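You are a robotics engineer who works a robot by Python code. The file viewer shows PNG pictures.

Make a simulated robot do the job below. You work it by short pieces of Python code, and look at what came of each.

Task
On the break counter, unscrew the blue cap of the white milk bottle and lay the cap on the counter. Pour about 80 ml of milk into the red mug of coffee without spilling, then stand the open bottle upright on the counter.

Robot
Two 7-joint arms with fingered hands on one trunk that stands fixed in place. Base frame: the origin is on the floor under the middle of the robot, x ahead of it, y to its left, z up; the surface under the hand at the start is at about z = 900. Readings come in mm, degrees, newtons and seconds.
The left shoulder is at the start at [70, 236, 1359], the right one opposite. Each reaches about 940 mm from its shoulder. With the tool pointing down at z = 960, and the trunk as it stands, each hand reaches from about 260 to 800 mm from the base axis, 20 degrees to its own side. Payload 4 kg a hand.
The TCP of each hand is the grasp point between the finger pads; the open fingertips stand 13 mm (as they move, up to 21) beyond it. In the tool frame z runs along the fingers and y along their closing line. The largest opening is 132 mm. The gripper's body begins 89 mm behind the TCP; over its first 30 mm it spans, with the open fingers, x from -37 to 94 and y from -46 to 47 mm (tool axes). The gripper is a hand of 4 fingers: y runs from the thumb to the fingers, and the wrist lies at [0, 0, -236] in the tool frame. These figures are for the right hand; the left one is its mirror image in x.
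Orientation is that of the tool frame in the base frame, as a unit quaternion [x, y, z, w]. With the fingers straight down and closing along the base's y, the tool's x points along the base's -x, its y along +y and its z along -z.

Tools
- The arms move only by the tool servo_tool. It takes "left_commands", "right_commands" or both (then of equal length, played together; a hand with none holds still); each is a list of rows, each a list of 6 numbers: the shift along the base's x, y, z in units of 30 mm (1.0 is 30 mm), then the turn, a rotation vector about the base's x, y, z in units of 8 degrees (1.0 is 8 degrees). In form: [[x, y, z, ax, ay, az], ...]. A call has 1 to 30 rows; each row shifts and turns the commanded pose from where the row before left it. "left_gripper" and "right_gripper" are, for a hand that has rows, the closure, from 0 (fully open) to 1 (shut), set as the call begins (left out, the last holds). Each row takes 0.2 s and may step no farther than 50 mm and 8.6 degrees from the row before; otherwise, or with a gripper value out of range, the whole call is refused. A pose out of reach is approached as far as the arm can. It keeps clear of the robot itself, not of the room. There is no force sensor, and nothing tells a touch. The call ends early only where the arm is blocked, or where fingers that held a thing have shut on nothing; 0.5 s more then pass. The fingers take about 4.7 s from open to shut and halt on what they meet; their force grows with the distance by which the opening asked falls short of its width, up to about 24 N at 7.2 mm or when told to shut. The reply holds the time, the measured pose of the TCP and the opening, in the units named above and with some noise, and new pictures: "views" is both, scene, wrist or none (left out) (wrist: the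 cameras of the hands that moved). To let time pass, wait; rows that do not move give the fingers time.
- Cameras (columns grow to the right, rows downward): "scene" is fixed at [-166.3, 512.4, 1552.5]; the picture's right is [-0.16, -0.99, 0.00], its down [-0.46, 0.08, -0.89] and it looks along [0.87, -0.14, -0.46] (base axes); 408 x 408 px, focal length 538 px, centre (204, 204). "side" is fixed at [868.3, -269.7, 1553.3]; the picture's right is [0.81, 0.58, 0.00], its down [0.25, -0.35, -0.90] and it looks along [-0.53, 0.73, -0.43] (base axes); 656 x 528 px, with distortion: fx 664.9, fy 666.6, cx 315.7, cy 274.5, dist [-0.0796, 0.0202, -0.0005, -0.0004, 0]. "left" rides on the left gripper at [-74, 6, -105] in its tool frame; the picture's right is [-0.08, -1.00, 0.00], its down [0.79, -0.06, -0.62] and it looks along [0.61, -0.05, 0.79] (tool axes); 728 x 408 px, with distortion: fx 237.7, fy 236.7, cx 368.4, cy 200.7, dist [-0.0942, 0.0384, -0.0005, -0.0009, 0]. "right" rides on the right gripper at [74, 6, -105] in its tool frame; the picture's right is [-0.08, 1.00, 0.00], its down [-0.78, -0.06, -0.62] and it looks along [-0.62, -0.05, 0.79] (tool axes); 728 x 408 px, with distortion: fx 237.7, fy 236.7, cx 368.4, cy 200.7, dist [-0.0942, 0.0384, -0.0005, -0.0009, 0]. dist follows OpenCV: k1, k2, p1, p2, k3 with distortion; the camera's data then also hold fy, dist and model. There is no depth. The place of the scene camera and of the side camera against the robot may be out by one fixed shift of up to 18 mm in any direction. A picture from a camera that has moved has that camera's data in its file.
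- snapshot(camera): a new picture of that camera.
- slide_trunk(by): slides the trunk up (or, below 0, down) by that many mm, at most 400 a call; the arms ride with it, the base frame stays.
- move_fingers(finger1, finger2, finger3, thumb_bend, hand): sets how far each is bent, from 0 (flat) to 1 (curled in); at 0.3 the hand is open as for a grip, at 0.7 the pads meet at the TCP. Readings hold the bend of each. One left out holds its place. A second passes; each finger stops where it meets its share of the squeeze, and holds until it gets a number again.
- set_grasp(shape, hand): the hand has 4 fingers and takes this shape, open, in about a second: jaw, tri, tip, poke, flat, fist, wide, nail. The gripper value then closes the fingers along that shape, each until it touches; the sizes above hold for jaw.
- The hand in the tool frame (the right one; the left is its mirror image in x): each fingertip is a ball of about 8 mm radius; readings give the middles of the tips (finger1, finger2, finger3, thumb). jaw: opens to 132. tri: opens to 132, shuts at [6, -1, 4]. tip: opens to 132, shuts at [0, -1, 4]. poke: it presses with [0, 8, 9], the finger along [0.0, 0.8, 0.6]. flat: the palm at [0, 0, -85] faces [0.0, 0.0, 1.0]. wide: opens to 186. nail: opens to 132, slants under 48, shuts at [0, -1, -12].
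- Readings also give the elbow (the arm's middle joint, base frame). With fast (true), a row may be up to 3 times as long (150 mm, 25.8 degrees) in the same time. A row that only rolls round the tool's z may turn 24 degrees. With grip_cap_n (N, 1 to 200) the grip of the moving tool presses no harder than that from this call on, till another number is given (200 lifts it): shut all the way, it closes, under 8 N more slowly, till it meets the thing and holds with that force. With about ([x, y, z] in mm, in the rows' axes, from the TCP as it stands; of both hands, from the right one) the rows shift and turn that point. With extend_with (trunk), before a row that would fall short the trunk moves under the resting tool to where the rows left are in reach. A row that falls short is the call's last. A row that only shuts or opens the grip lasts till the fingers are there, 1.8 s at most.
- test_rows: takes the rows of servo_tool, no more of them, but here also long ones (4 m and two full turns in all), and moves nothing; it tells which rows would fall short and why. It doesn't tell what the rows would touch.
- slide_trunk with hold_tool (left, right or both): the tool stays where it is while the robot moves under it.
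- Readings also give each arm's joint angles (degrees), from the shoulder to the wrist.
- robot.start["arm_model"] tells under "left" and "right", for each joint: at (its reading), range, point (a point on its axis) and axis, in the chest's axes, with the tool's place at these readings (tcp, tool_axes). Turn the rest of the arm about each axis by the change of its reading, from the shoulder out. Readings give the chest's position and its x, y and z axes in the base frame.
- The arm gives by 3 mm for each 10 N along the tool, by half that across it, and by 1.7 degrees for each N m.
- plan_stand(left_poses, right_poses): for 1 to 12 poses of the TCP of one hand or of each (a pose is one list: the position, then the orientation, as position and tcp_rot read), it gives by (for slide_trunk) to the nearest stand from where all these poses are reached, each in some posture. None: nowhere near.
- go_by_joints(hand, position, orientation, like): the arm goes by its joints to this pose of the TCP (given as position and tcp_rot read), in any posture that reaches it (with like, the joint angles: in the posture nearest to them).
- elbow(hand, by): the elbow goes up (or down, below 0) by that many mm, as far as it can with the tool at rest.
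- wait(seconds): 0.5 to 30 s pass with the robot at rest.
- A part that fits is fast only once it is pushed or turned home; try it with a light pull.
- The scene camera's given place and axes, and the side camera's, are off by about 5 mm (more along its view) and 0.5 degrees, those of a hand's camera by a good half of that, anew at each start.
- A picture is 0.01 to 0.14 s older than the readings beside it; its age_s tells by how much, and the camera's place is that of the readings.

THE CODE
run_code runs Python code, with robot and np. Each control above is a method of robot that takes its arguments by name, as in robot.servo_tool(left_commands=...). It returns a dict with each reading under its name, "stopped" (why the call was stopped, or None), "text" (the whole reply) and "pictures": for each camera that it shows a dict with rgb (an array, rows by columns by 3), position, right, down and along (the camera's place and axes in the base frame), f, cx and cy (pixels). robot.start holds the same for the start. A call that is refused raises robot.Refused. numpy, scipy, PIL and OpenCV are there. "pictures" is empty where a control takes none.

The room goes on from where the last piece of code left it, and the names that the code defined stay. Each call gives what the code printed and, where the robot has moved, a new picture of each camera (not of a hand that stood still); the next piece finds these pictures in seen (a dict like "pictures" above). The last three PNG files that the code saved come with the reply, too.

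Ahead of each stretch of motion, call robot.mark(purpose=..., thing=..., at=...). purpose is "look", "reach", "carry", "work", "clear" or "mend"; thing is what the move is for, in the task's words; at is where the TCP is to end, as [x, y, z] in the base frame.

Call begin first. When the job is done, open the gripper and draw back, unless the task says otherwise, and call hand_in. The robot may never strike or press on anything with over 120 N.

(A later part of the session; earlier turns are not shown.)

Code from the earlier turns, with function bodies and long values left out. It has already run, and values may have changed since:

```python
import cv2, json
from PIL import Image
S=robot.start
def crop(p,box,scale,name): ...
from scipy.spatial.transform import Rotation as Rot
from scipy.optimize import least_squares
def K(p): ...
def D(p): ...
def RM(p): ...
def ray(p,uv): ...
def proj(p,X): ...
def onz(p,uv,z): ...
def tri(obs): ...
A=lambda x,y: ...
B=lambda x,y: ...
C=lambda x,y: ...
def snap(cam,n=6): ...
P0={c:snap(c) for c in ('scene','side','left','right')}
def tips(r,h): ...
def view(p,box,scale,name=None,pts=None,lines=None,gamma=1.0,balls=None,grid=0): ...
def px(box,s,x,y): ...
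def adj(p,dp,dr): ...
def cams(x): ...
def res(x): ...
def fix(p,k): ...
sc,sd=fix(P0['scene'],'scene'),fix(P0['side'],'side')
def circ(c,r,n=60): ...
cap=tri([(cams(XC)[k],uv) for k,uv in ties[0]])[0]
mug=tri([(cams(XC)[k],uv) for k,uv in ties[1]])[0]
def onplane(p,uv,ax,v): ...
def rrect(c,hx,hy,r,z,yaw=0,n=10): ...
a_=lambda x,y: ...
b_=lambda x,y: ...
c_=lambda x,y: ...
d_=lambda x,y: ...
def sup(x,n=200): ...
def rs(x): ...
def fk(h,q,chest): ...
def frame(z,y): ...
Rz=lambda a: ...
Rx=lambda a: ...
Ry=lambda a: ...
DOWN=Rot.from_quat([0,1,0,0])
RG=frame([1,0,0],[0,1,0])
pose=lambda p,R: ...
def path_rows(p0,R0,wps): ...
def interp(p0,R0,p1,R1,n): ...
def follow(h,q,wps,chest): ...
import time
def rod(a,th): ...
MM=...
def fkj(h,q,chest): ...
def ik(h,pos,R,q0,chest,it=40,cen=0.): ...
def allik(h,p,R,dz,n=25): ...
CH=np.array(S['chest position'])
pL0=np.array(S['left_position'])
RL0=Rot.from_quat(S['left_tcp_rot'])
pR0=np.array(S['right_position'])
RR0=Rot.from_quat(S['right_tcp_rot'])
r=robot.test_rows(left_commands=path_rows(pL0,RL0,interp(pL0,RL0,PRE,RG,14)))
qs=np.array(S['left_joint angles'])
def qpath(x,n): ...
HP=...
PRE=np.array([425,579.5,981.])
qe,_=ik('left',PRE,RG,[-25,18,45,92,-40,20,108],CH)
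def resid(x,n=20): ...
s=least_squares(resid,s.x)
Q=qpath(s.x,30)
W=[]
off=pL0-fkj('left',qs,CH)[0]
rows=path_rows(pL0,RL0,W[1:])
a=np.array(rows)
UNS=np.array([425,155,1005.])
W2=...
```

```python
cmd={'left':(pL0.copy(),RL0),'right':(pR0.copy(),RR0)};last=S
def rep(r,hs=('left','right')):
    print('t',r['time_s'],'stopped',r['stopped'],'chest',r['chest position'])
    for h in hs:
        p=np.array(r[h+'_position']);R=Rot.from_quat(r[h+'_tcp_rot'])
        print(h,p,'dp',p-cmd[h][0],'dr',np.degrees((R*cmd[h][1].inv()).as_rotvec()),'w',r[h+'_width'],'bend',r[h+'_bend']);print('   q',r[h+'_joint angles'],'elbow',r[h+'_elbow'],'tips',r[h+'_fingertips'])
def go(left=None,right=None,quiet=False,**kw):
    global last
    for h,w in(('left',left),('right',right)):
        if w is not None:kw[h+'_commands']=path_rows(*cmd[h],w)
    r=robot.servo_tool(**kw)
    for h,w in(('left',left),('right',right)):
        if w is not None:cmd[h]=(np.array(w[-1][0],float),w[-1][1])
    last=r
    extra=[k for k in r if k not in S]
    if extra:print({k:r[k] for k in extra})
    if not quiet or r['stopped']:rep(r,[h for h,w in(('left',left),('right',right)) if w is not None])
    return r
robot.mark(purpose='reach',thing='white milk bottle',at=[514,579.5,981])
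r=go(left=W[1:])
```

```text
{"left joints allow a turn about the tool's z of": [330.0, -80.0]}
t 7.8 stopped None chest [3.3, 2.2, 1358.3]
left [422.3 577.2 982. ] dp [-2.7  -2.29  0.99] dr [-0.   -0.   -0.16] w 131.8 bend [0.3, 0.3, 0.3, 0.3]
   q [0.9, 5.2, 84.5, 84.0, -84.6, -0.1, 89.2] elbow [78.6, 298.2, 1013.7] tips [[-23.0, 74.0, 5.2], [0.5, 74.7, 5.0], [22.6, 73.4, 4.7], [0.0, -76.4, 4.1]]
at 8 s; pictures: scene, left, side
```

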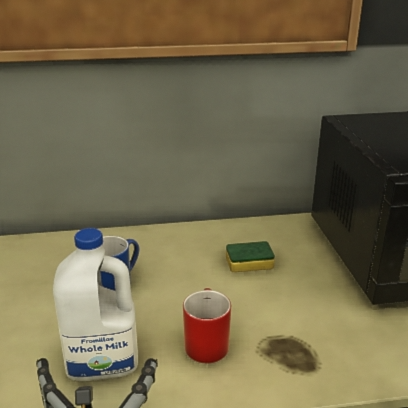

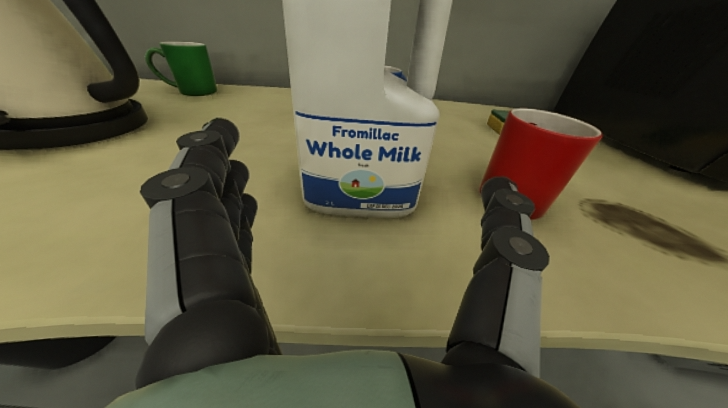

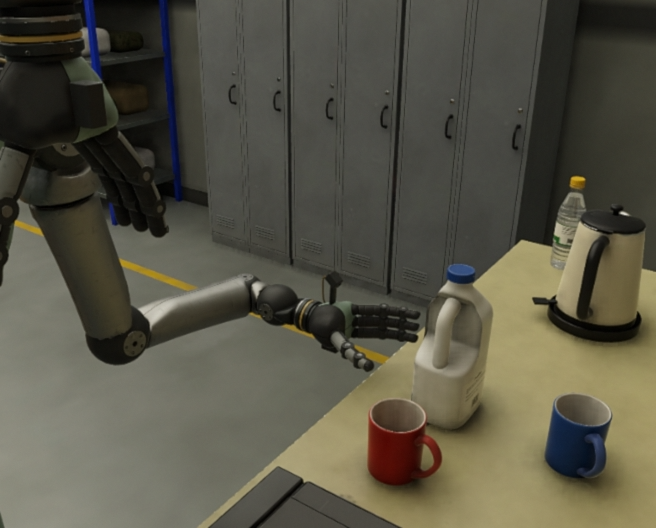

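```python
P1={c:fix(snap(c),c) for c in ('scene','side','left')}
print(robot.test_rows(left_commands=[[0]*6])['text']);print(tips(last,'left'))
BX=np.array([529.5,579,44,58.5,0,5])
L=[sup(BX)+[0,0,z] for z in (905,950,998)]+[circ(mug,39),circ([*mug[:2],903],37)]
view(P1['left'],(270,0,470,230),5,'a.png',lines=L)
view(P1['left'],(460,90,620,250),6,'b.png',lines=L,balls=tips(last,'left'),gamma=.7)
i1=view(P1['scene'],(25,345,175,408),8,balls=tips(last,'left'),gamma=.7);i2=view(P1['side'],(300,290,450,380),8,balls=tips(last,'left'),gamma=.7)
Image.fromarray(np.vstack([i1,i2])).save('c.png')
```

```text
every row is in reach
left fingertips at the last pose, as now bent (base frame): [[427.0, 652.0, 1004.0], [427.0, 652.0, 981.0], [427.0, 652.0, 958.0], [427.0, 502.0, 981.0]]
[[ 427.71  651.18 1005.  ]
 [ 427.51  651.89  981.5 ]
 [ 427.21  650.59  959.4 ]
 [ 426.18  500.79  982.  ]]
at 8 s; pictures: scene, side, a.png, b.png, c.png
```

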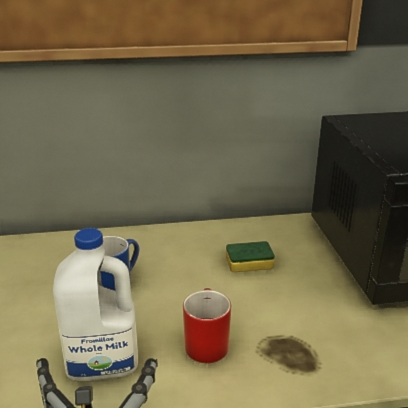

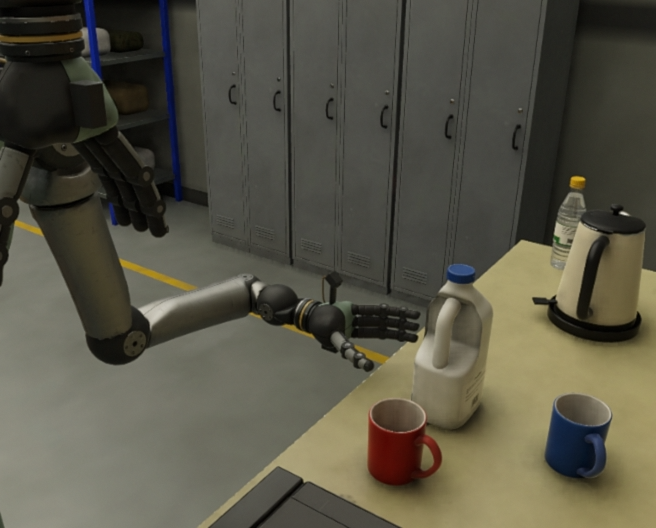

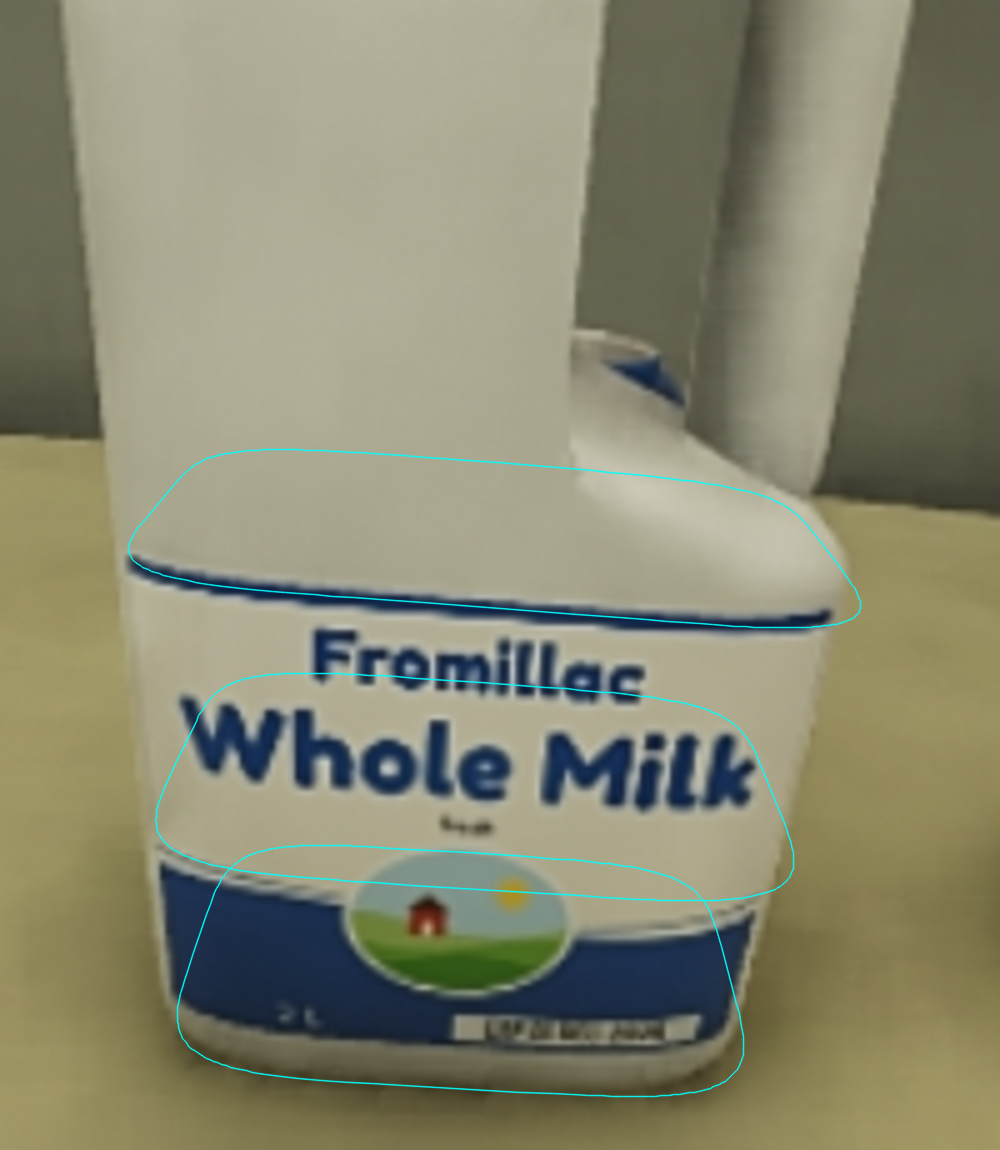

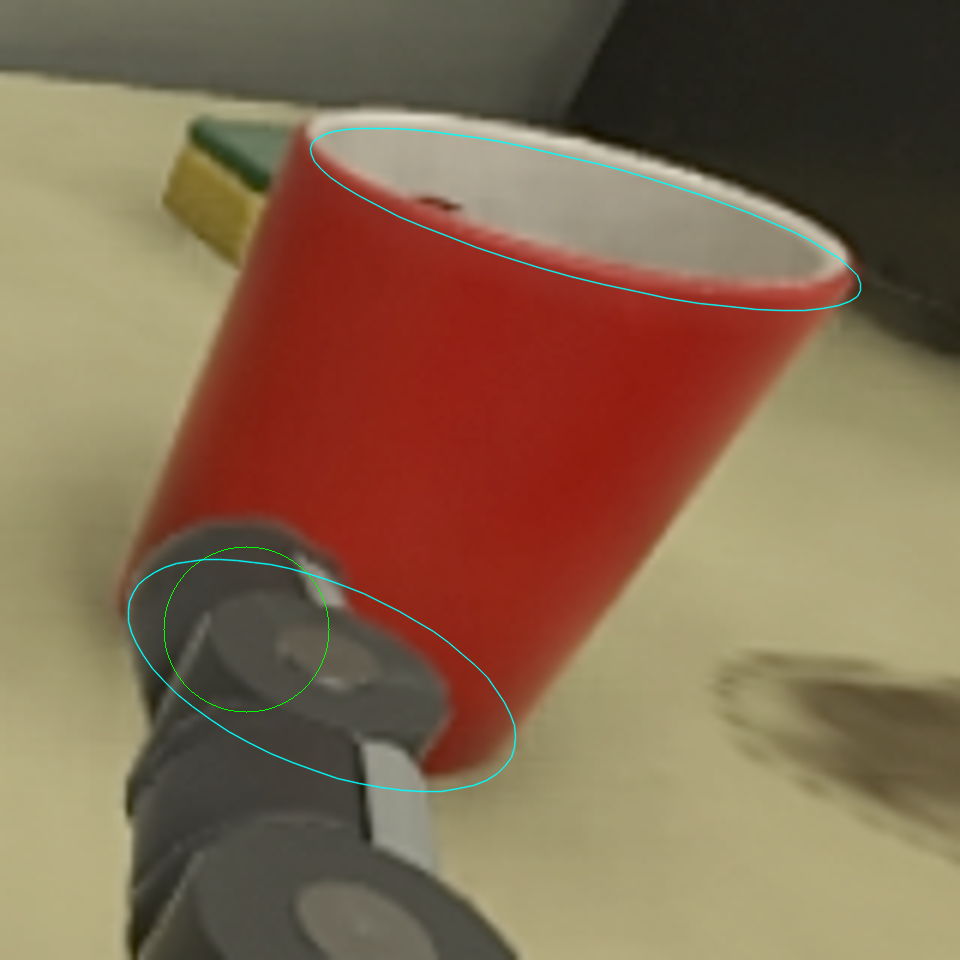

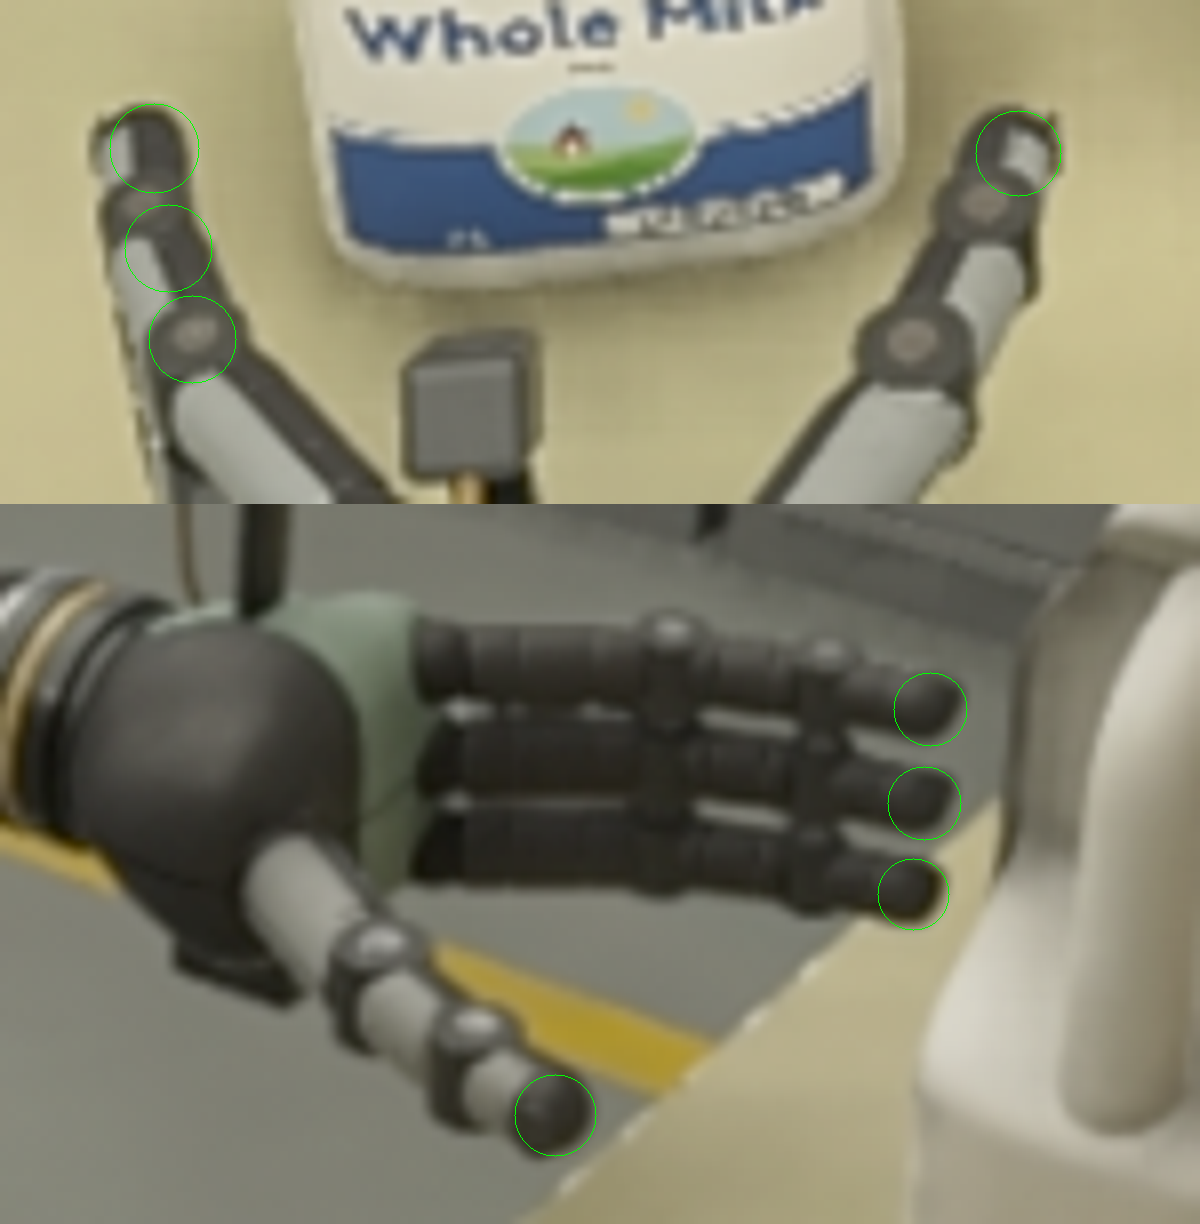

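```python
cmd['left']=(np.array([422.4,577.4,981.7]),Rz(-.1)*RG)
pG=np.array([513.5,580.5,980.])
def ease(p0,R0,p1,R1,n):
    t=np.arange(1,n+1)/n;t=.35*t+.65*(3*t**2-2*t**3);rv=(R1*R0.inv()).as_rotvec()
    return [(np.array(p0)+(np.array(p1)-np.array(p0))*u,Rot.from_rotvec(rv*u)*R0) for u in t]
r=go(left=ease(*cmd['left'],pG,RG,8))
if r['stopped'] is None and np.linalg.norm(np.array(r['left_position'])-pG)<2:
    r=go(left=[cmd['left']]*4,left_gripper=0.23)
Rgrasp=r
```

```text
{"left joints allow a turn about the tool's z of": [330.0, -90.0]}
t 9.7 stopped None chest [3.6, 2.3, 1358.1]
left [513.2 580.7 977.9] dp [-0.3  0.2 -2.1] dr [ 0.   -0.16  0.  ] w 131.8 bend [0.3, 0.3, 0.3, 0.3]
   q [-0.5, 10.3, 64.6, 80.0, -65.0, 5.0, 91.2] elbow [82.5, 325.8, 1020.2] tips [[-23.0, 74.0, 5.2], [0.5, 74.7, 5.0], [22.6, 73.4, 4.7], [0.0, -76.4, 4.1]]
at 10 s; pictures: scene, left, side
```

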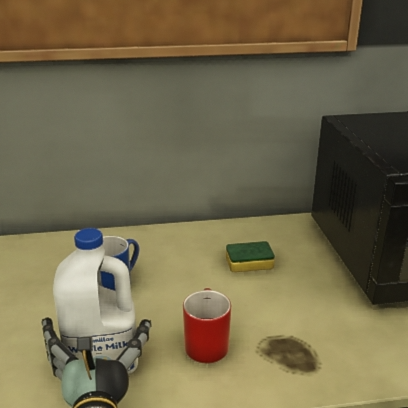

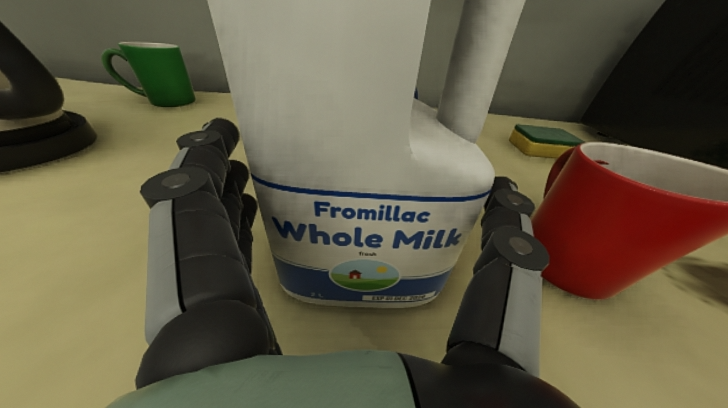

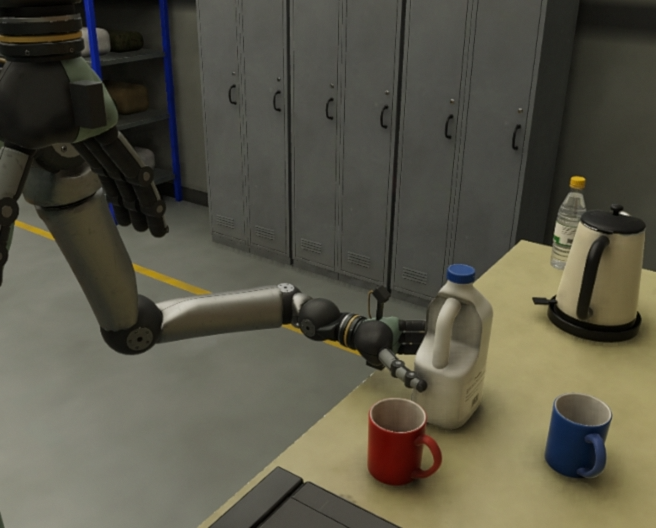

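```python
Ppre={c:fix(snap(c,4),c) for c in ('scene','side','left')}
print(robot.test_rows(left_commands=[[0]*6])['text'])
r=go(left=[cmd['left']]*4,left_gripper=0.23)
Rgrasp=r
Pg={c:fix(snap(c,4),c) for c in ('scene','side','left')}
Image.fromarray(np.vstack([view(Ppre['left'],(130,80,600,330),2.5,gamma=.6),view(Pg['left'],(130,80,600,330),2.5,gamma=.6)])).save('a.png')
view(Pg['scene'],(25,290,175,408),8,'b.png',gamma=.7);
```

```text
every row is in reach
left fingertips at the last pose, as now bent (base frame): [[518.0, 655.0, 1003.0], [518.0, 655.0, 980.0], [519.0, 655.0, 957.0], [518.0, 505.0, 979.0]]
{"left joints allow a turn about the tool's z of": [330.0, -90.0]}
t 11.3 stopped None chest [3.4, 2.2, 1358.1]
left [512.3 581.9 979.2] dp [-1.2  1.4 -0.8] dr [-0.08 -0.16  0.08] w 114.9 bend [0.36, 0.37, 0.36, 0.35]
   q [-0.5, 10.1, 64.6, 80.3, -65.0, 4.9, 91.3] elbow [78.7, 324.7, 1022.3] tips [[-22.7, 63.5, 5.7], [0.3, 63.1, 6.2], [22.9, 62.8, 6.3], [0.0, -65.1, 4.6]]
at 11 s; pictures: scene, left, side, a.png, b.png
```

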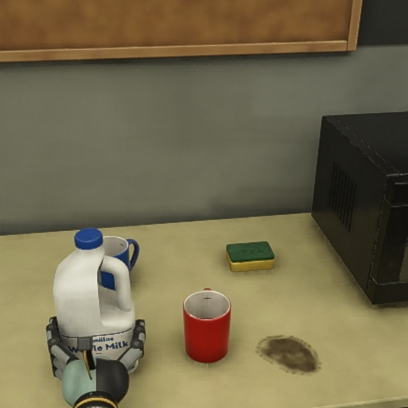

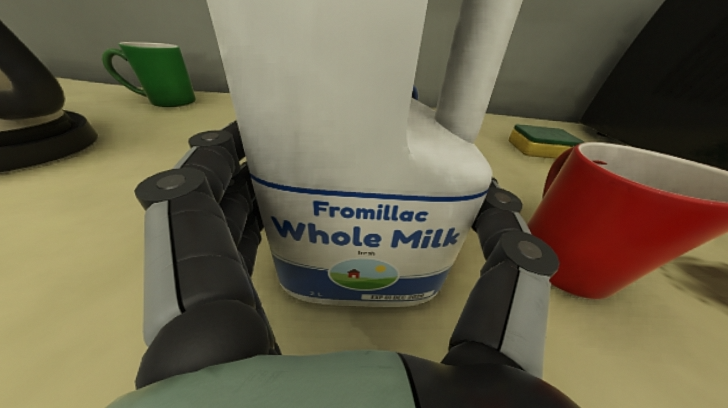

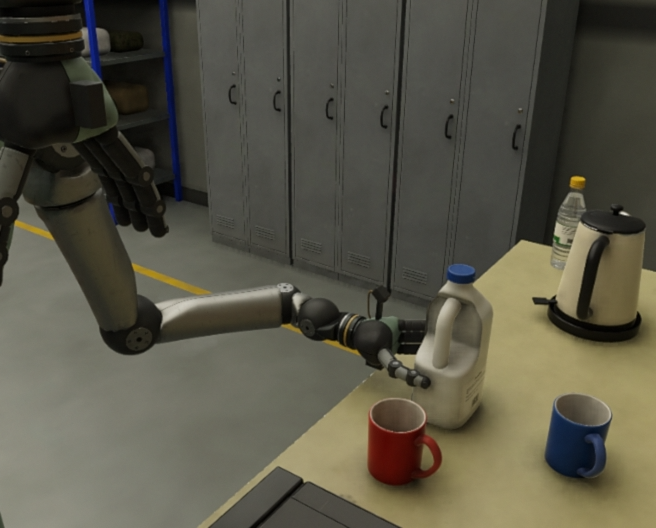

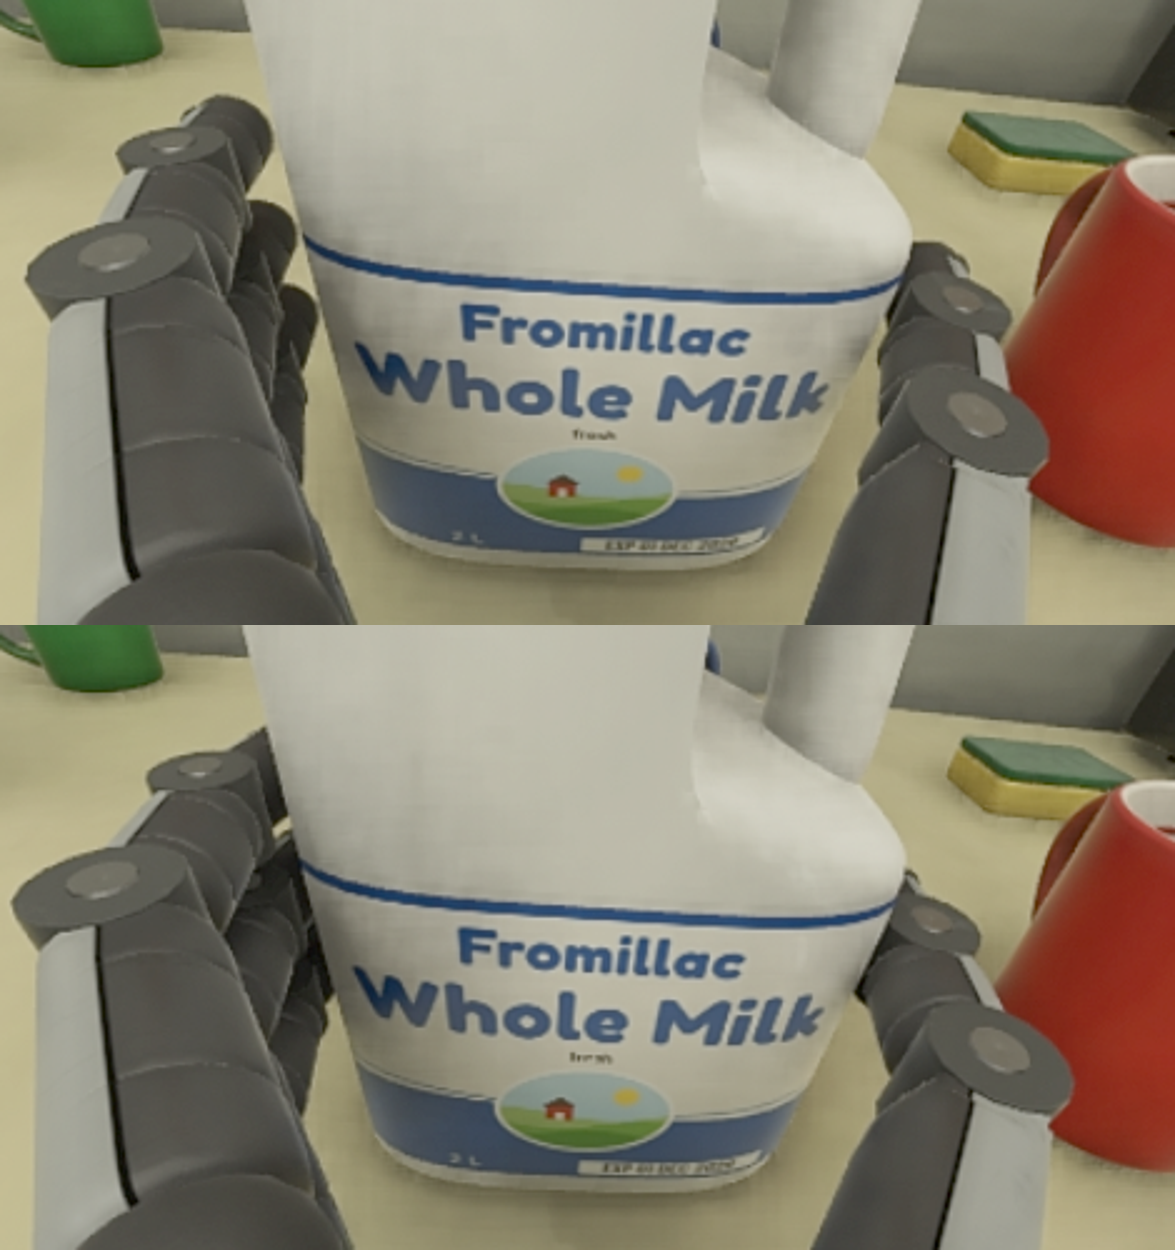

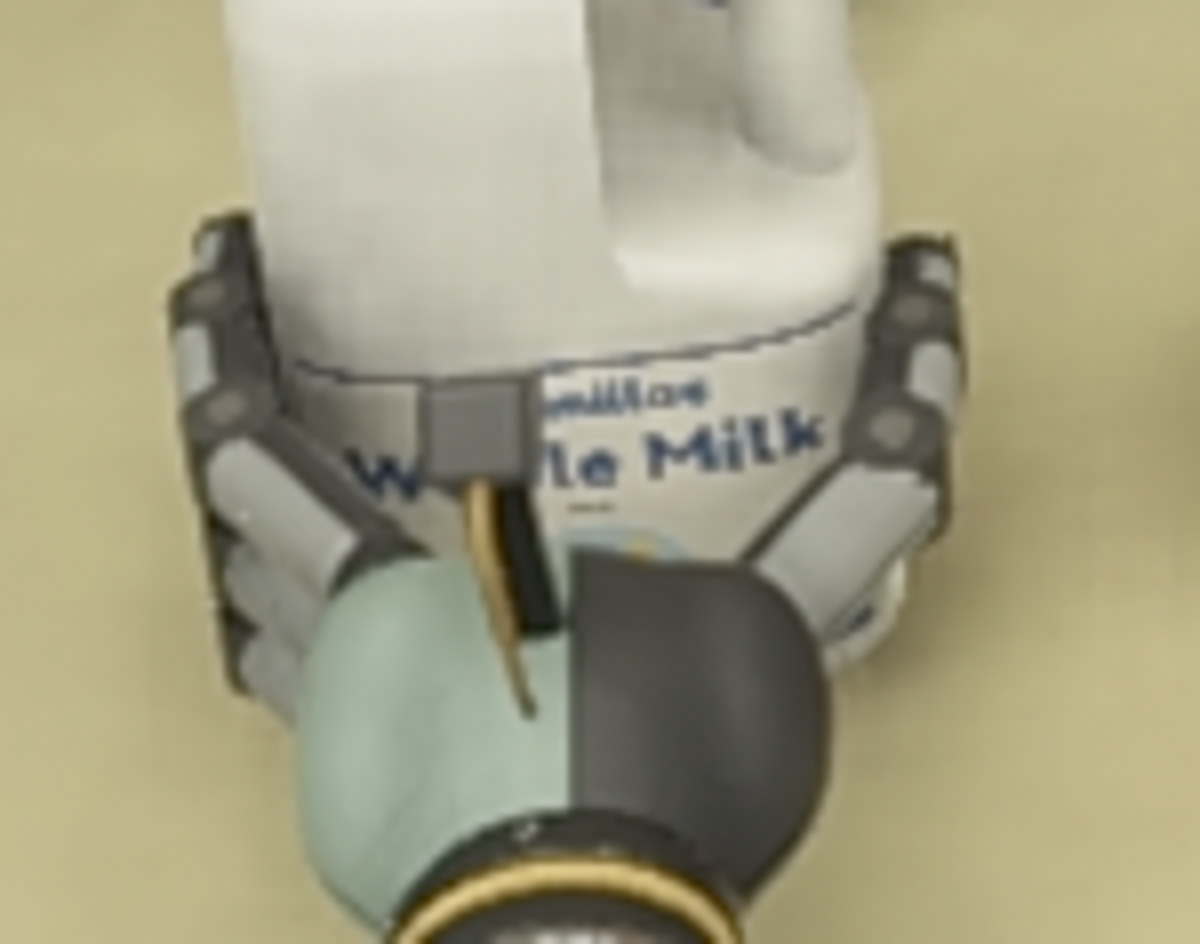

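```python
robot.mark(purpose='carry',thing='white milk bottle',at=[430,155,1010])
r=go(left=ease(*cmd['left'],pG+[-3,0,25],RG,5))
P2={c:fix(snap(c,4),c) for c in ('scene','side','left')}
# bottle frame: origin at bottom centre, base axes at grasp time
B0=np.array([529.5,580.5,900.])
CAMT={'left':dict(position=np.array([-74,6,-105.]))}
def gray(p):return cv2.cvtColor(p['rgb'],cv2.COLOR_RGB2GRAY)
mask=np.zeros((408,728),np.uint8);cv2.fillPoly(mask,[np.array([[268,195],[470,205],[432,298],[290,298]])],255)
F0=cv2.goodFeaturesToTrack(gray(Pg['left']),80,.03,4,mask=mask)
def hit(p,uv):
    o,d=ray(p,uv);t=np.arange(40,260,.1);X=o+t[:,None]*d-B0
    i=np.argmax(abs(X[:,0]/44)**5+abs(X[:,1]/58.5)**5<1);return X[i]
FB=np.array([hit(Pg['left'],f[0]) for f in F0])
def inhand(p):
    F,st,er=cv2.calcOpticalFlowPyrLK(gray(Pg['left']),(gray(p)*(gray(Pg['left'])[mask>0].mean()/gray(p)[mask>0].mean())).clip(0,255).astype(np.uint8),F0,None,winSize=(17,17),maxLevel=3)
    ok=st.ravel()==1;c=np.array([-10,0,80.])
    f=lambda x:(proj(Pg['left'],Rot.from_rotvec(np.radians(x[3:])).apply(FB[ok]-c)+c+B0+x[:3])-F[ok,0]).ravel()
    s=least_squares(f,np.zeros(6),loss='soft_l1',f_scale=.3);return s.x,round(float(np.median(abs(s.fun))),2),int(ok.sum())
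print(inhand(Ppre['left']));print(inhand(P2['left']))
for q in (Ppre,Pg,P2):print(q['left']['position'],q['left']['along']*100)
Image.fromarray(np.hstack([view(Pg['side'],(360,230,510,440),4,gamma=.7),view(P2['side'],(360,230,510,440),4,gamma=.7)])).save('a.png')
```

```text
{"left joints allow a turn about the tool's z of": [330.0, -80.0]}
t 12.8 stopped None chest [4.9, 4.4, 1357.3]
left [ 510.9  581.5 1000.9] dp [ 0.4  1.  -4.1] dr [-0.16  0.24  0.  ] w 114.0 bend [0.37, 0.37, 0.37, 0.36]
   q [-0.7, 9.5, 65.5, 85.4, -65.5, 2.7, 95.3] elbow [79.2, 322.0, 1020.5] tips [[-22.7, 63.5, 5.7], [0.3, 63.1, 6.2], [22.9, 62.8, 6.3], [0.0, -65.1, 4.6]]
(array([-0.81, -0.64,  0.41, -0.03,  0.06, -0.02]), 0.03, 80)
(array([  0.52,   0.24, -15.65,  -0.17,   8.4 ,  -1.21]), 0.13, 80)
[ 407.5  587.8 1053.5] [ 78.79  -4.8  -61.39]
[ 407.   586.6 1054.4] [ 78.87  -4.86 -61.29]
[ 405.9  586.3 1078.1] [ 78.44  -4.98 -61.83]
at 13 s; pictures: scene, left, side, a.png
```

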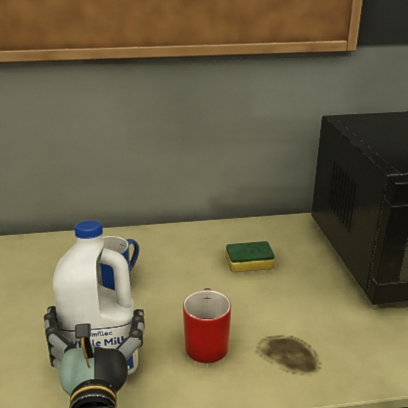

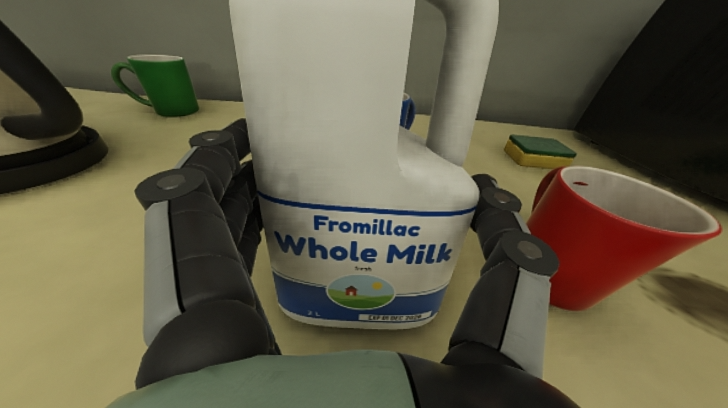

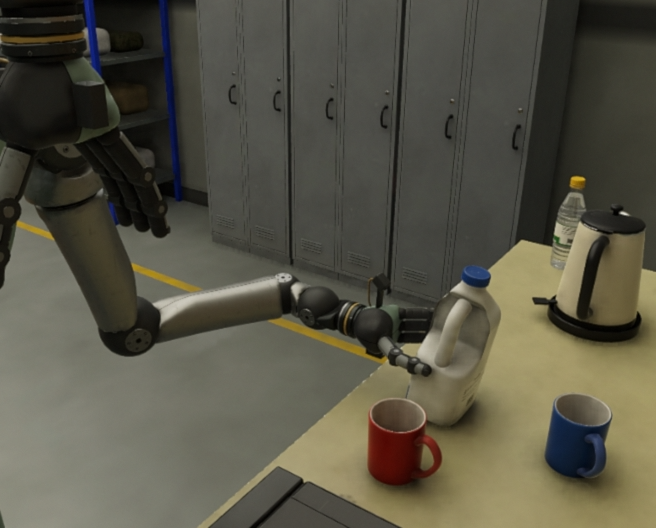

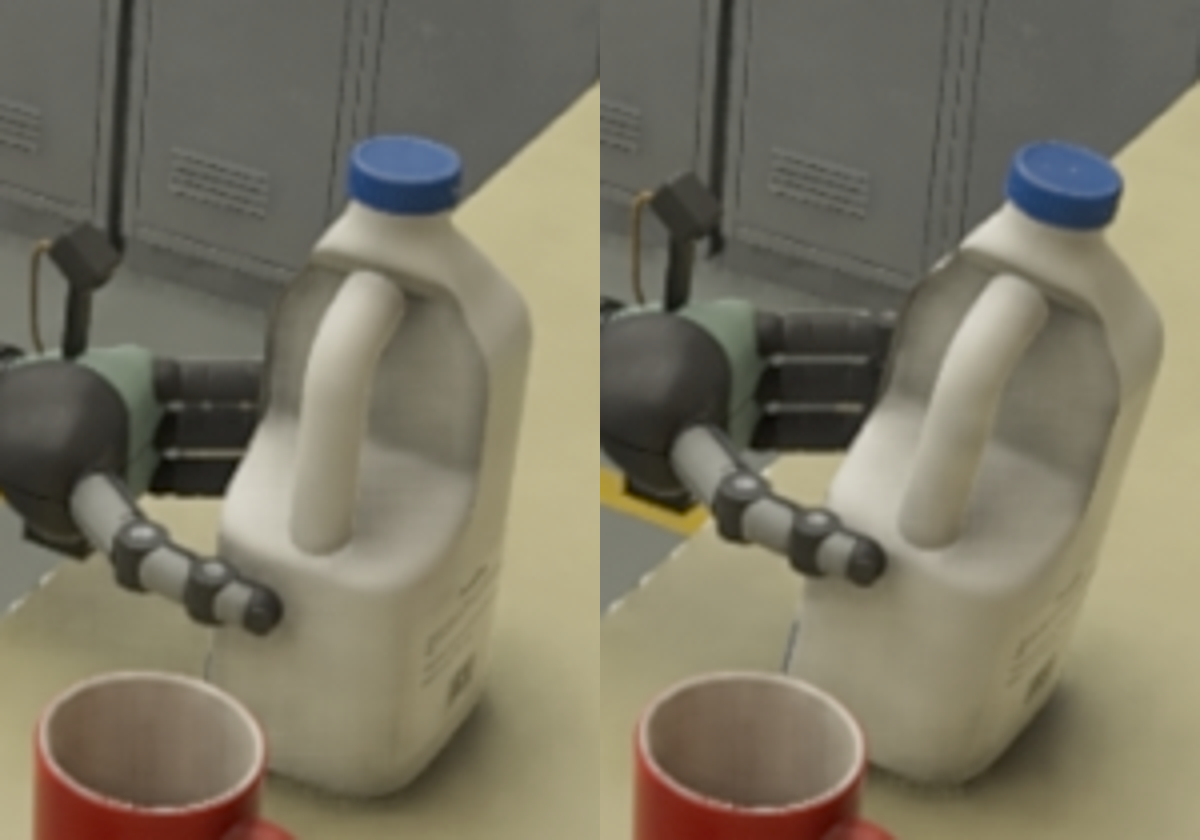

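```python
def avgpose(h,n=30):
    ps=[robot.snapshot(camera=h)['pictures'][h] for _ in range(n)]
    pos=np.array([p['position'] for p in ps]);al=np.array([p['along'] for p in ps]);rt=np.array([p['right'] for p in ps])
    return pos.mean(0),pos.std(0),al.mean(0)*100,al.std(0)*100,rt.mean(0)*100,ps[-1]
t=time.time();o=avgpose('left',24);print(o[:5],time.time()-t);print(inhand(o[5]))
print(robot.test_rows(left_commands=[[0]*6])['text'])
print(last['text']);print(Rgrasp['text'])
```

```text
(array([ 405.9,  586.3, 1078.1]), array([0., 0., 0.]), array([ 78.44,  -4.98, -61.83]), array([0., 0., 0.]), array([ -0.1 , -99.68,   7.91])) 13.459547519683838
(array([  0.52,   0.23, -15.64,  -0.17,   8.39,  -1.21]), 0.13, 80)
every row is in reach
left fingertips at the last pose, as now bent (base frame): [[516.0, 644.0, 1028.0], [517.0, 644.0, 1005.0], [517.0, 644.0, 982.0], [516.0, 516.0, 1005.0]]
time_s: 12.8
left_position: [510.9, 581.5, 1000.9]
left_tcp_rot: [-0.001, 0.709, -0.001, 0.706]
left_width: 114.0
left_shape: jaw
left_bend: [0.37, 0.37, 0.37, 0.36]
left_fingertips: [[-22.7, 63.5, 5.7], [0.3, 63.1, 6.2], [22.9, 62.8, 6.3], [0.0, -65.1, 4.6]]
left_joint angles: [-0.7, 9.5, 65.5, 85.4, -65.5, 2.7, 95.3]
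left_elbow: [79.2, 322.0, 1020.5]
right_position: [411.5, 33.3, 1343.6]
right_tcp_rot: [0.001, 1.0, 0.0, -0.002]
right_width: 131.8
right_shape: jaw
right_bend: [0.3, 0.3, 0.3, 0.3]
right_fingertips: [[22.5, 73.3, 4.8], [0.2, 74.5, 4.5], [-22.9, 74.1, 4.8], [0.0, -74.6, 3.7]]
right_joint angles: [141.0, 6.8, -97.8, 95.5, -83.8, 50.2, 88.0]
right_elbow: [295.1, -241.7, 1626.3]
left joints allow a turn about the tool's z of: [330.0, -80.0]
trunk travel left (down, up): [-839.0, 101.0]
chest position: [4.9, 4.4, 1357.3]
chest axes: [[1.0, 0.0, -0.0034], [0.0, 1.0, -0.0028], [0.0034, 0.0028, 1.0]]
time_s: 11.3
left_position: [512.3, 581.9, 979.2]
left_tcp_rot: [-0.001, 0.706, 0.0, 0.708]
left_width: 114.9
left_shape: jaw
left_bend: [0.36, 0.37, 0.36, 0.35]
left_fingertips: [[-22.7, 63.5, 5.7], [0.3, 63.1, 6.2], [22.9, 62.8, 6.3], [0.0, -65.1, 4.6]]
left_joint angles: [-0.5, 10.1, 64.6, 80.3, -65.0, 4.9, 91.3]
left_elbow: [78.7, 324.7, 1022.3]
right_position: [409.3, 32.7, 1344.7]
right_tcp_rot: [0.0, 1.0, 0.0, -0.001]
right_width: 131.8
right_shape: jaw
right_bend: [0.3, 0.3, 0.3, 0.3]
right_fingertips: [[22.5, 73.3, 4.8], [0.2, 74.5, 4.5], [-22.9, 74.1, 4.8], [0.0, -74.6, 3.7]]
right_joint angles: [141.0, 6.5, -97.9, 95.2, -83.8, 50.2, 87.9]
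right_elbow: [293.1, -242.2, 1629.4]
left joints allow a turn about the tool's z of: [330.0, -90.0]
trunk travel left (down, up): [-839.0, 101.0]
chest position: [3.4, 2.2, 1358.1]
chest axes: [[1.0, 0.0001, -0.0021], [-0.0001, 1.0, -0.0015], [0.0021, 0.0015, 1.0]]
at 13 s; pictures: scene, side
```

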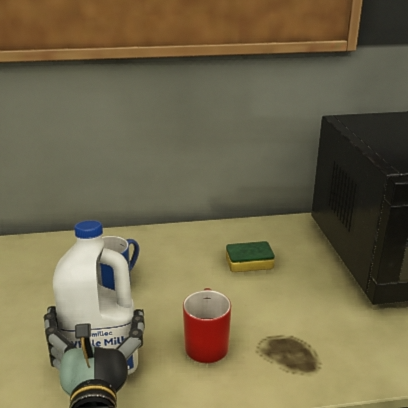

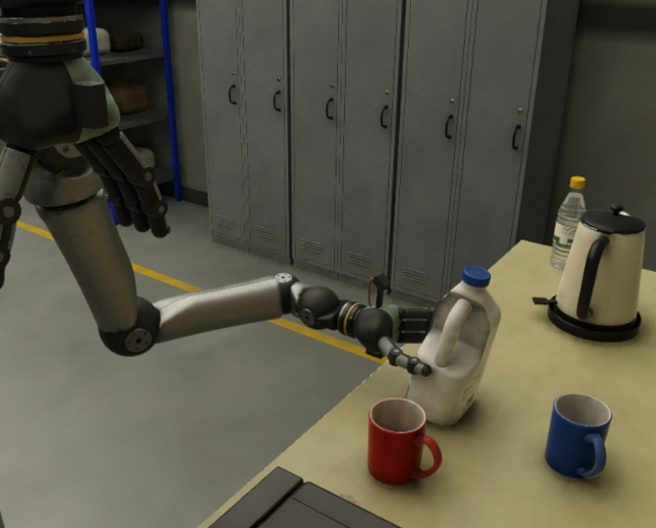

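```python
def track(pa,pb,box,guess=(0,0)):
    a=gray(pa).astype(np.float32);b=gray(pb).astype(np.float32)
    T=a[box[1]:box[3],box[0]:box[2]];w=np.array([[1,0,box[0]+guess[0]],[0,1,box[1]+guess[1]]],np.float32)
    cc,w=cv2.findTransformECC(T,b,w,cv2.MOTION_TRANSLATION,(3,100,1e-6),None,1);return w[:,2]-box[:2],round(cc,3)
for nm,cam,box,X in [('wristring','side',(338,314,362,342),pG+[-165,0,0]),('wristj','side',(300,318,318,338),pG+[-236,-30,0]),('thumb','side',(392,362,408,378),pG+[-48,-60,5]),('cam','scene',(76,336,94,352),pG+[-115,6,85]),('palm','scene',(72,360,120,404),pG+[-140,0,35]),('elbow','side',(128,328,156,350),np.array([80,300,1020.]))]:
    g=proj(Pg[cam],X+[-3,0,25])[0]-proj(Pg[cam],X)[0]
    dzp=proj(Pg[cam],X+[0,0,1])[0]-proj(Pg[cam],X)[0]
    try:
        d,cc=track(Pg[cam],P2[cam],box,g);print(nm,'exp',g,'got',d,cc,'sag mm',(d-g)[1]/dzp[1])
    except Exception as e:print(nm,'fail')
# hand camera ego-motion from the background
bg=[((118,38,172,52),tri([(Pg['left'],(146,45)),(P0['right'],(711,236))])[0]),((150,92,198,112),None),((508,120,584,158),None),((40,120,100,165),None),((590,155,612,168),None),((560,280,620,304),None)]
obs=[]
for i,(box,X) in enumerate(bg):
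    uv=np.array([(box[0]+box[2])/2,(box[1]+box[3])/2])
    X=onz(Pg['left'],uv,[997,902,920,915,981,903][i])
    q=adj(Pg['left'],np.array([-3,0,23]),[0,.3,0]);g=proj(q,X)[0]-uv
    try:
        d,cc=track(Pg['left'],P2['left'],box,g);print(X,g,d,cc);obs.append((X,uv+d))
    except Exception as e:print('fail')
s=least_squares(lambda x:np.r_[np.concatenate([proj(adj(Pg['left'],x[:3],x[3:]),X)[0]-uv for X,uv in obs]),(x[0]+3)*.3,x[1]*.3],np.zeros(6));print(s.x,s.fun)
```

```text
wristring exp [ -1.13 -13.31] got [  0.01 -11.64] 0.991 sag mm -3.292556019737861
wristj exp [ -1.48 -13.18] got [ -0.2  -10.75] 0.94 sag mm -4.826511079995343
thumb exp [ -0.84 -14.34] got [  0.56 -12.22] 0.989 sag mm -3.900964077772352
cam exp [ -2.01 -13.28] got [ -2.07 -12.7 ] 0.84 sag mm -0.9922184069338077
palm exp [ -1.85 -12.4 ] got [ -1.95 -11.93] 0.991 sag mm -0.8422574978055879
elbow fail
[888.72 975.75 997.  ] [ 7.87 13.67] [ 7.49 13.07] 0.88
[889.32 968.15 902.  ] [5.33 9.61] [3.96 9.65] 0.983
[789.1  261.09 920.  ] [-7.1   9.88] [-5.23 10.83] 0.716
[663.69 931.89 915.  ] [17.77 15.17] [13.18 16.41] 0.968
[574.14 385.97 981.  ] [-19.82  19.83] [-18.4   21.06] 0.754
[501.49 399.   903.  ] [-21.02   9.82] [-11.05  13.47] 0.862
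[-0.62  2.3  18.72 -0.19 -0.42 -0.12] [-0.64  1.26  0.15  1.06 -0.69  0.8   0.02 -0.89  3.81 -0.57 -3.17 -0.41  0.71  0.69]
at 13 s; pictures: none, as the robot has not moved
```

```python
for nm,box in [('pip',(140,168,205,205)),('dip',(188,128,228,148)),('tpip',(500,232,560,278)),('tdip',(486,187,522,210))]:print(nm,track(Pg['left'],P2['left'],box))
robot.mark(purpose='mend',thing='white milk bottle',at=[511,580.5,978])
r=go(left=ease(*cmd['left'],cmd['left'][0]+[-9,0,-10],RG,5))
P3={c:fix(snap(c,2),c) for c in ('scene','side','left')};print(inhand(P3['left']))
def bluecap(p,X,rad=24):
    uv=proj(p,X)[0];im=p['rgb'].astype(float);w=np.clip(((im[...,2]-im[...,0])/(im.sum(2)+20)-.04)/.16,0,1)
    yy,xx=np.mgrid[:w.shape[0],:w.shape[1]];w=w*((xx-uv[0])**2+(yy-uv[1])**2<rad**2)
    return np.array([(w*xx).sum(),(w*yy).sum()])/w.sum()
def capL(c,R=Rot.identity()):return [R.apply(circ([0,0,0],20.3))+c,R.apply(circ([0,0,-13],20.3))+c]
def two(Pp,X,name,lines=None,half=45,s=7,balls=None,gamma=.75):
    ims=[]
    for c in Pp:
        if c in('scene','side'):
            u,v=proj(Pp[c],X)[0].round().astype(int);ims.append(view(Pp[c],(u-half,v-half,u+half,v+half),s,lines=lines,balls=balls,gamma=gamma))
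    Image.fromarray(np.hstack(ims)).save(name)
d1=track(Pg['scene'],P3['scene'],(72,226,102,250))[0];d2=track(Pg['side'],P3['side'],(445,262,478,288),(-6,-2))[0]
cap3=tri([(sc,proj(sc,cap)[0]+d1),(sd,proj(sd,cap)[0]+d2)]);print(cap3);cap3=cap3[0]
BX=np.array([cap3[0],cap3[1],44,58.5,0,5])
two(P3,cap3-[0,0,125],'a.png',capL(cap3)+[sup(BX)+[0,0,905]],half=95,s=4)
```

```text
pip (array([ 0.09, -0.04]), 0.998)
dip (array([ 0.6 , -0.06]), 0.996)
tpip (array([0.11, 0.06]), 0.993)
tdip (array([-0.69, -0.07]), 0.966)
{"left joints allow a turn about the tool's z of": [330.0, -80.0]}
t 14.2 stopped None chest [1.7, 1.9, 1359.0]
left [500.5 581.  996.5] dp [-1.   0.5  1.5] dr [ 0.16 -0.65  0.  ] w 113.8 bend [0.37, 0.37, 0.37, 0.36]
   q [-1.7, 9.5, 66.0, 84.2, -66.0, 4.7, 94.0] elbow [70.5, 321.2, 1021.7] tips [[-22.7, 63.5, 5.7], [0.3, 63.1, 6.2], [22.9, 62.8, 6.3], [0.0, -65.1, 4.6]]
(array([  1.74,   0.38, -15.07,  -0.19,   3.41,  -1.01]), 0.16, 80)
(array([ 529.14,  579.08, 1148.61]), [np.float64(0.1), np.float64(0.1)])
at 14 s; pictures: scene, left, side, a.png
```

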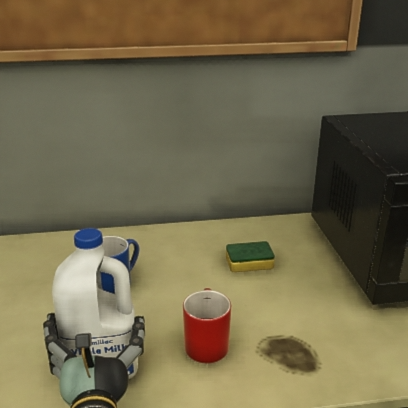

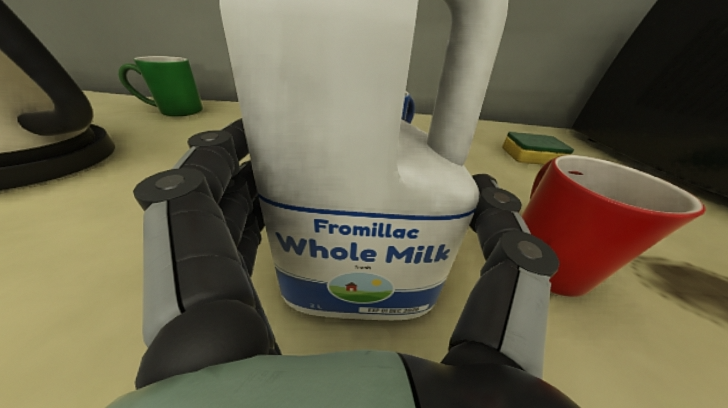

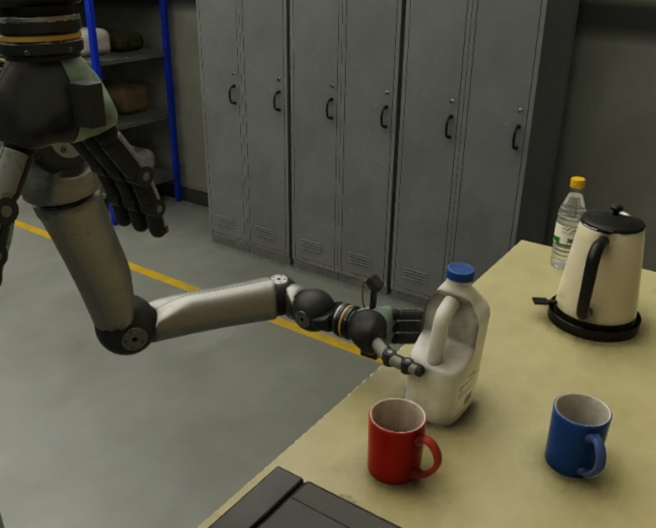

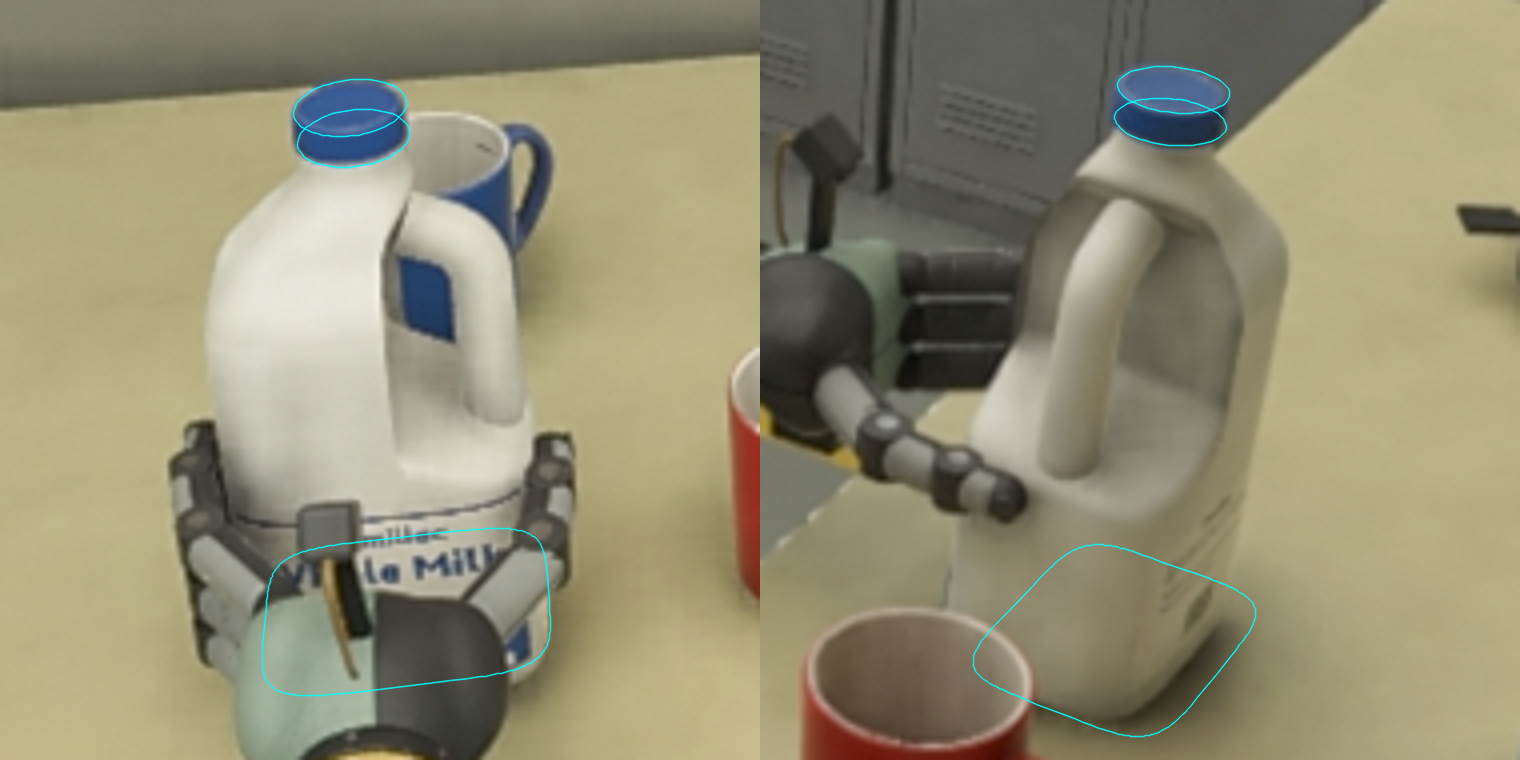

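```python
r=go(left=ease(*cmd['left'],cmd['left'][0]+[-4,0,0],RG,2)+[(cmd['left'][0]+[-4,0,0],RG)]*3,left_gripper=0.0)
P4={c:fix(snap(c,2),c) for c in ('scene','side','left')};print(inhand(P4['left']))
d1=track(Pg['scene'],P4['scene'],(72,226,102,250),(-2,4))[0];d2=track(Pg['side'],P4['side'],(445,262,478,288),(-6,-2))[0]
cap4=tri([(sc,proj(sc,cap)[0]+d1),(sd,proj(sd,cap)[0]+d2)]);print(cap4);cap4=cap4[0]
# finger shape when gripping, from the hand camera
def tool_pt(p,r,uv,xt):
    o,d=ray(p,uv);R=Rot.from_quat(r['left_tcp_rot']).inv();o=R.apply(o-r['left_position']);d=R.apply(d);return o+d*(xt-o[0])/d[0]
for nm,uv,uv0,xt in [('pip',(169,181),(175,180),-34),('dip',(207,139),(198,138),-32.5),('tpip',(530,250),(520,246),-13),('tdip',(501,197),(513,199),-11.5)]:
    print(nm,tool_pt(Pg['left'],Rgrasp,uv,xt),tool_pt(Pg['left'],Rgrasp,uv0,xt))
```

```text
{"left joints allow a turn about the tool's z of": [330.0, -80.0]}
t 15.5 stopped None chest [3.0, 2.7, 1359.6]
left [497.6 579.8 994.4] dp [ 0.1 -0.7 -0.6] dr [-0.08 -0.08 -0.08] w 132.2 bend [0.3, 0.3, 0.3, 0.3]
   q [-2.1, 9.4, 66.3, 84.7, -66.2, 4.5, 94.4] elbow [67.9, 319.0, 1016.8] tips [[-23.3, 72.8, 5.0], [0.2, 73.8, 5.4], [22.9, 73.4, 5.8], [0.3, -74.4, 4.1]]
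(array([  1.58,   0.65, -15.85,   0.26,   0.12,   0.08]), 0.41, 80)
(array([ 515.83,  579.53, 1146.71]), [np.float64(0.1), np.float64(0.1)])
pip [-34.    61.1  -48.21] [-34.    59.73 -47.52]
dip [-32.5   67.99 -15.12] [-32.5   72.07 -14.64]
tpip [-13.   -61.03 -49.41] [-13.   -57.89 -47.57]
tdip [-11.5  -66.34 -13.9 ] [-11.5  -72.31 -14.94]
at 16 s; pictures: scene, left, side
```

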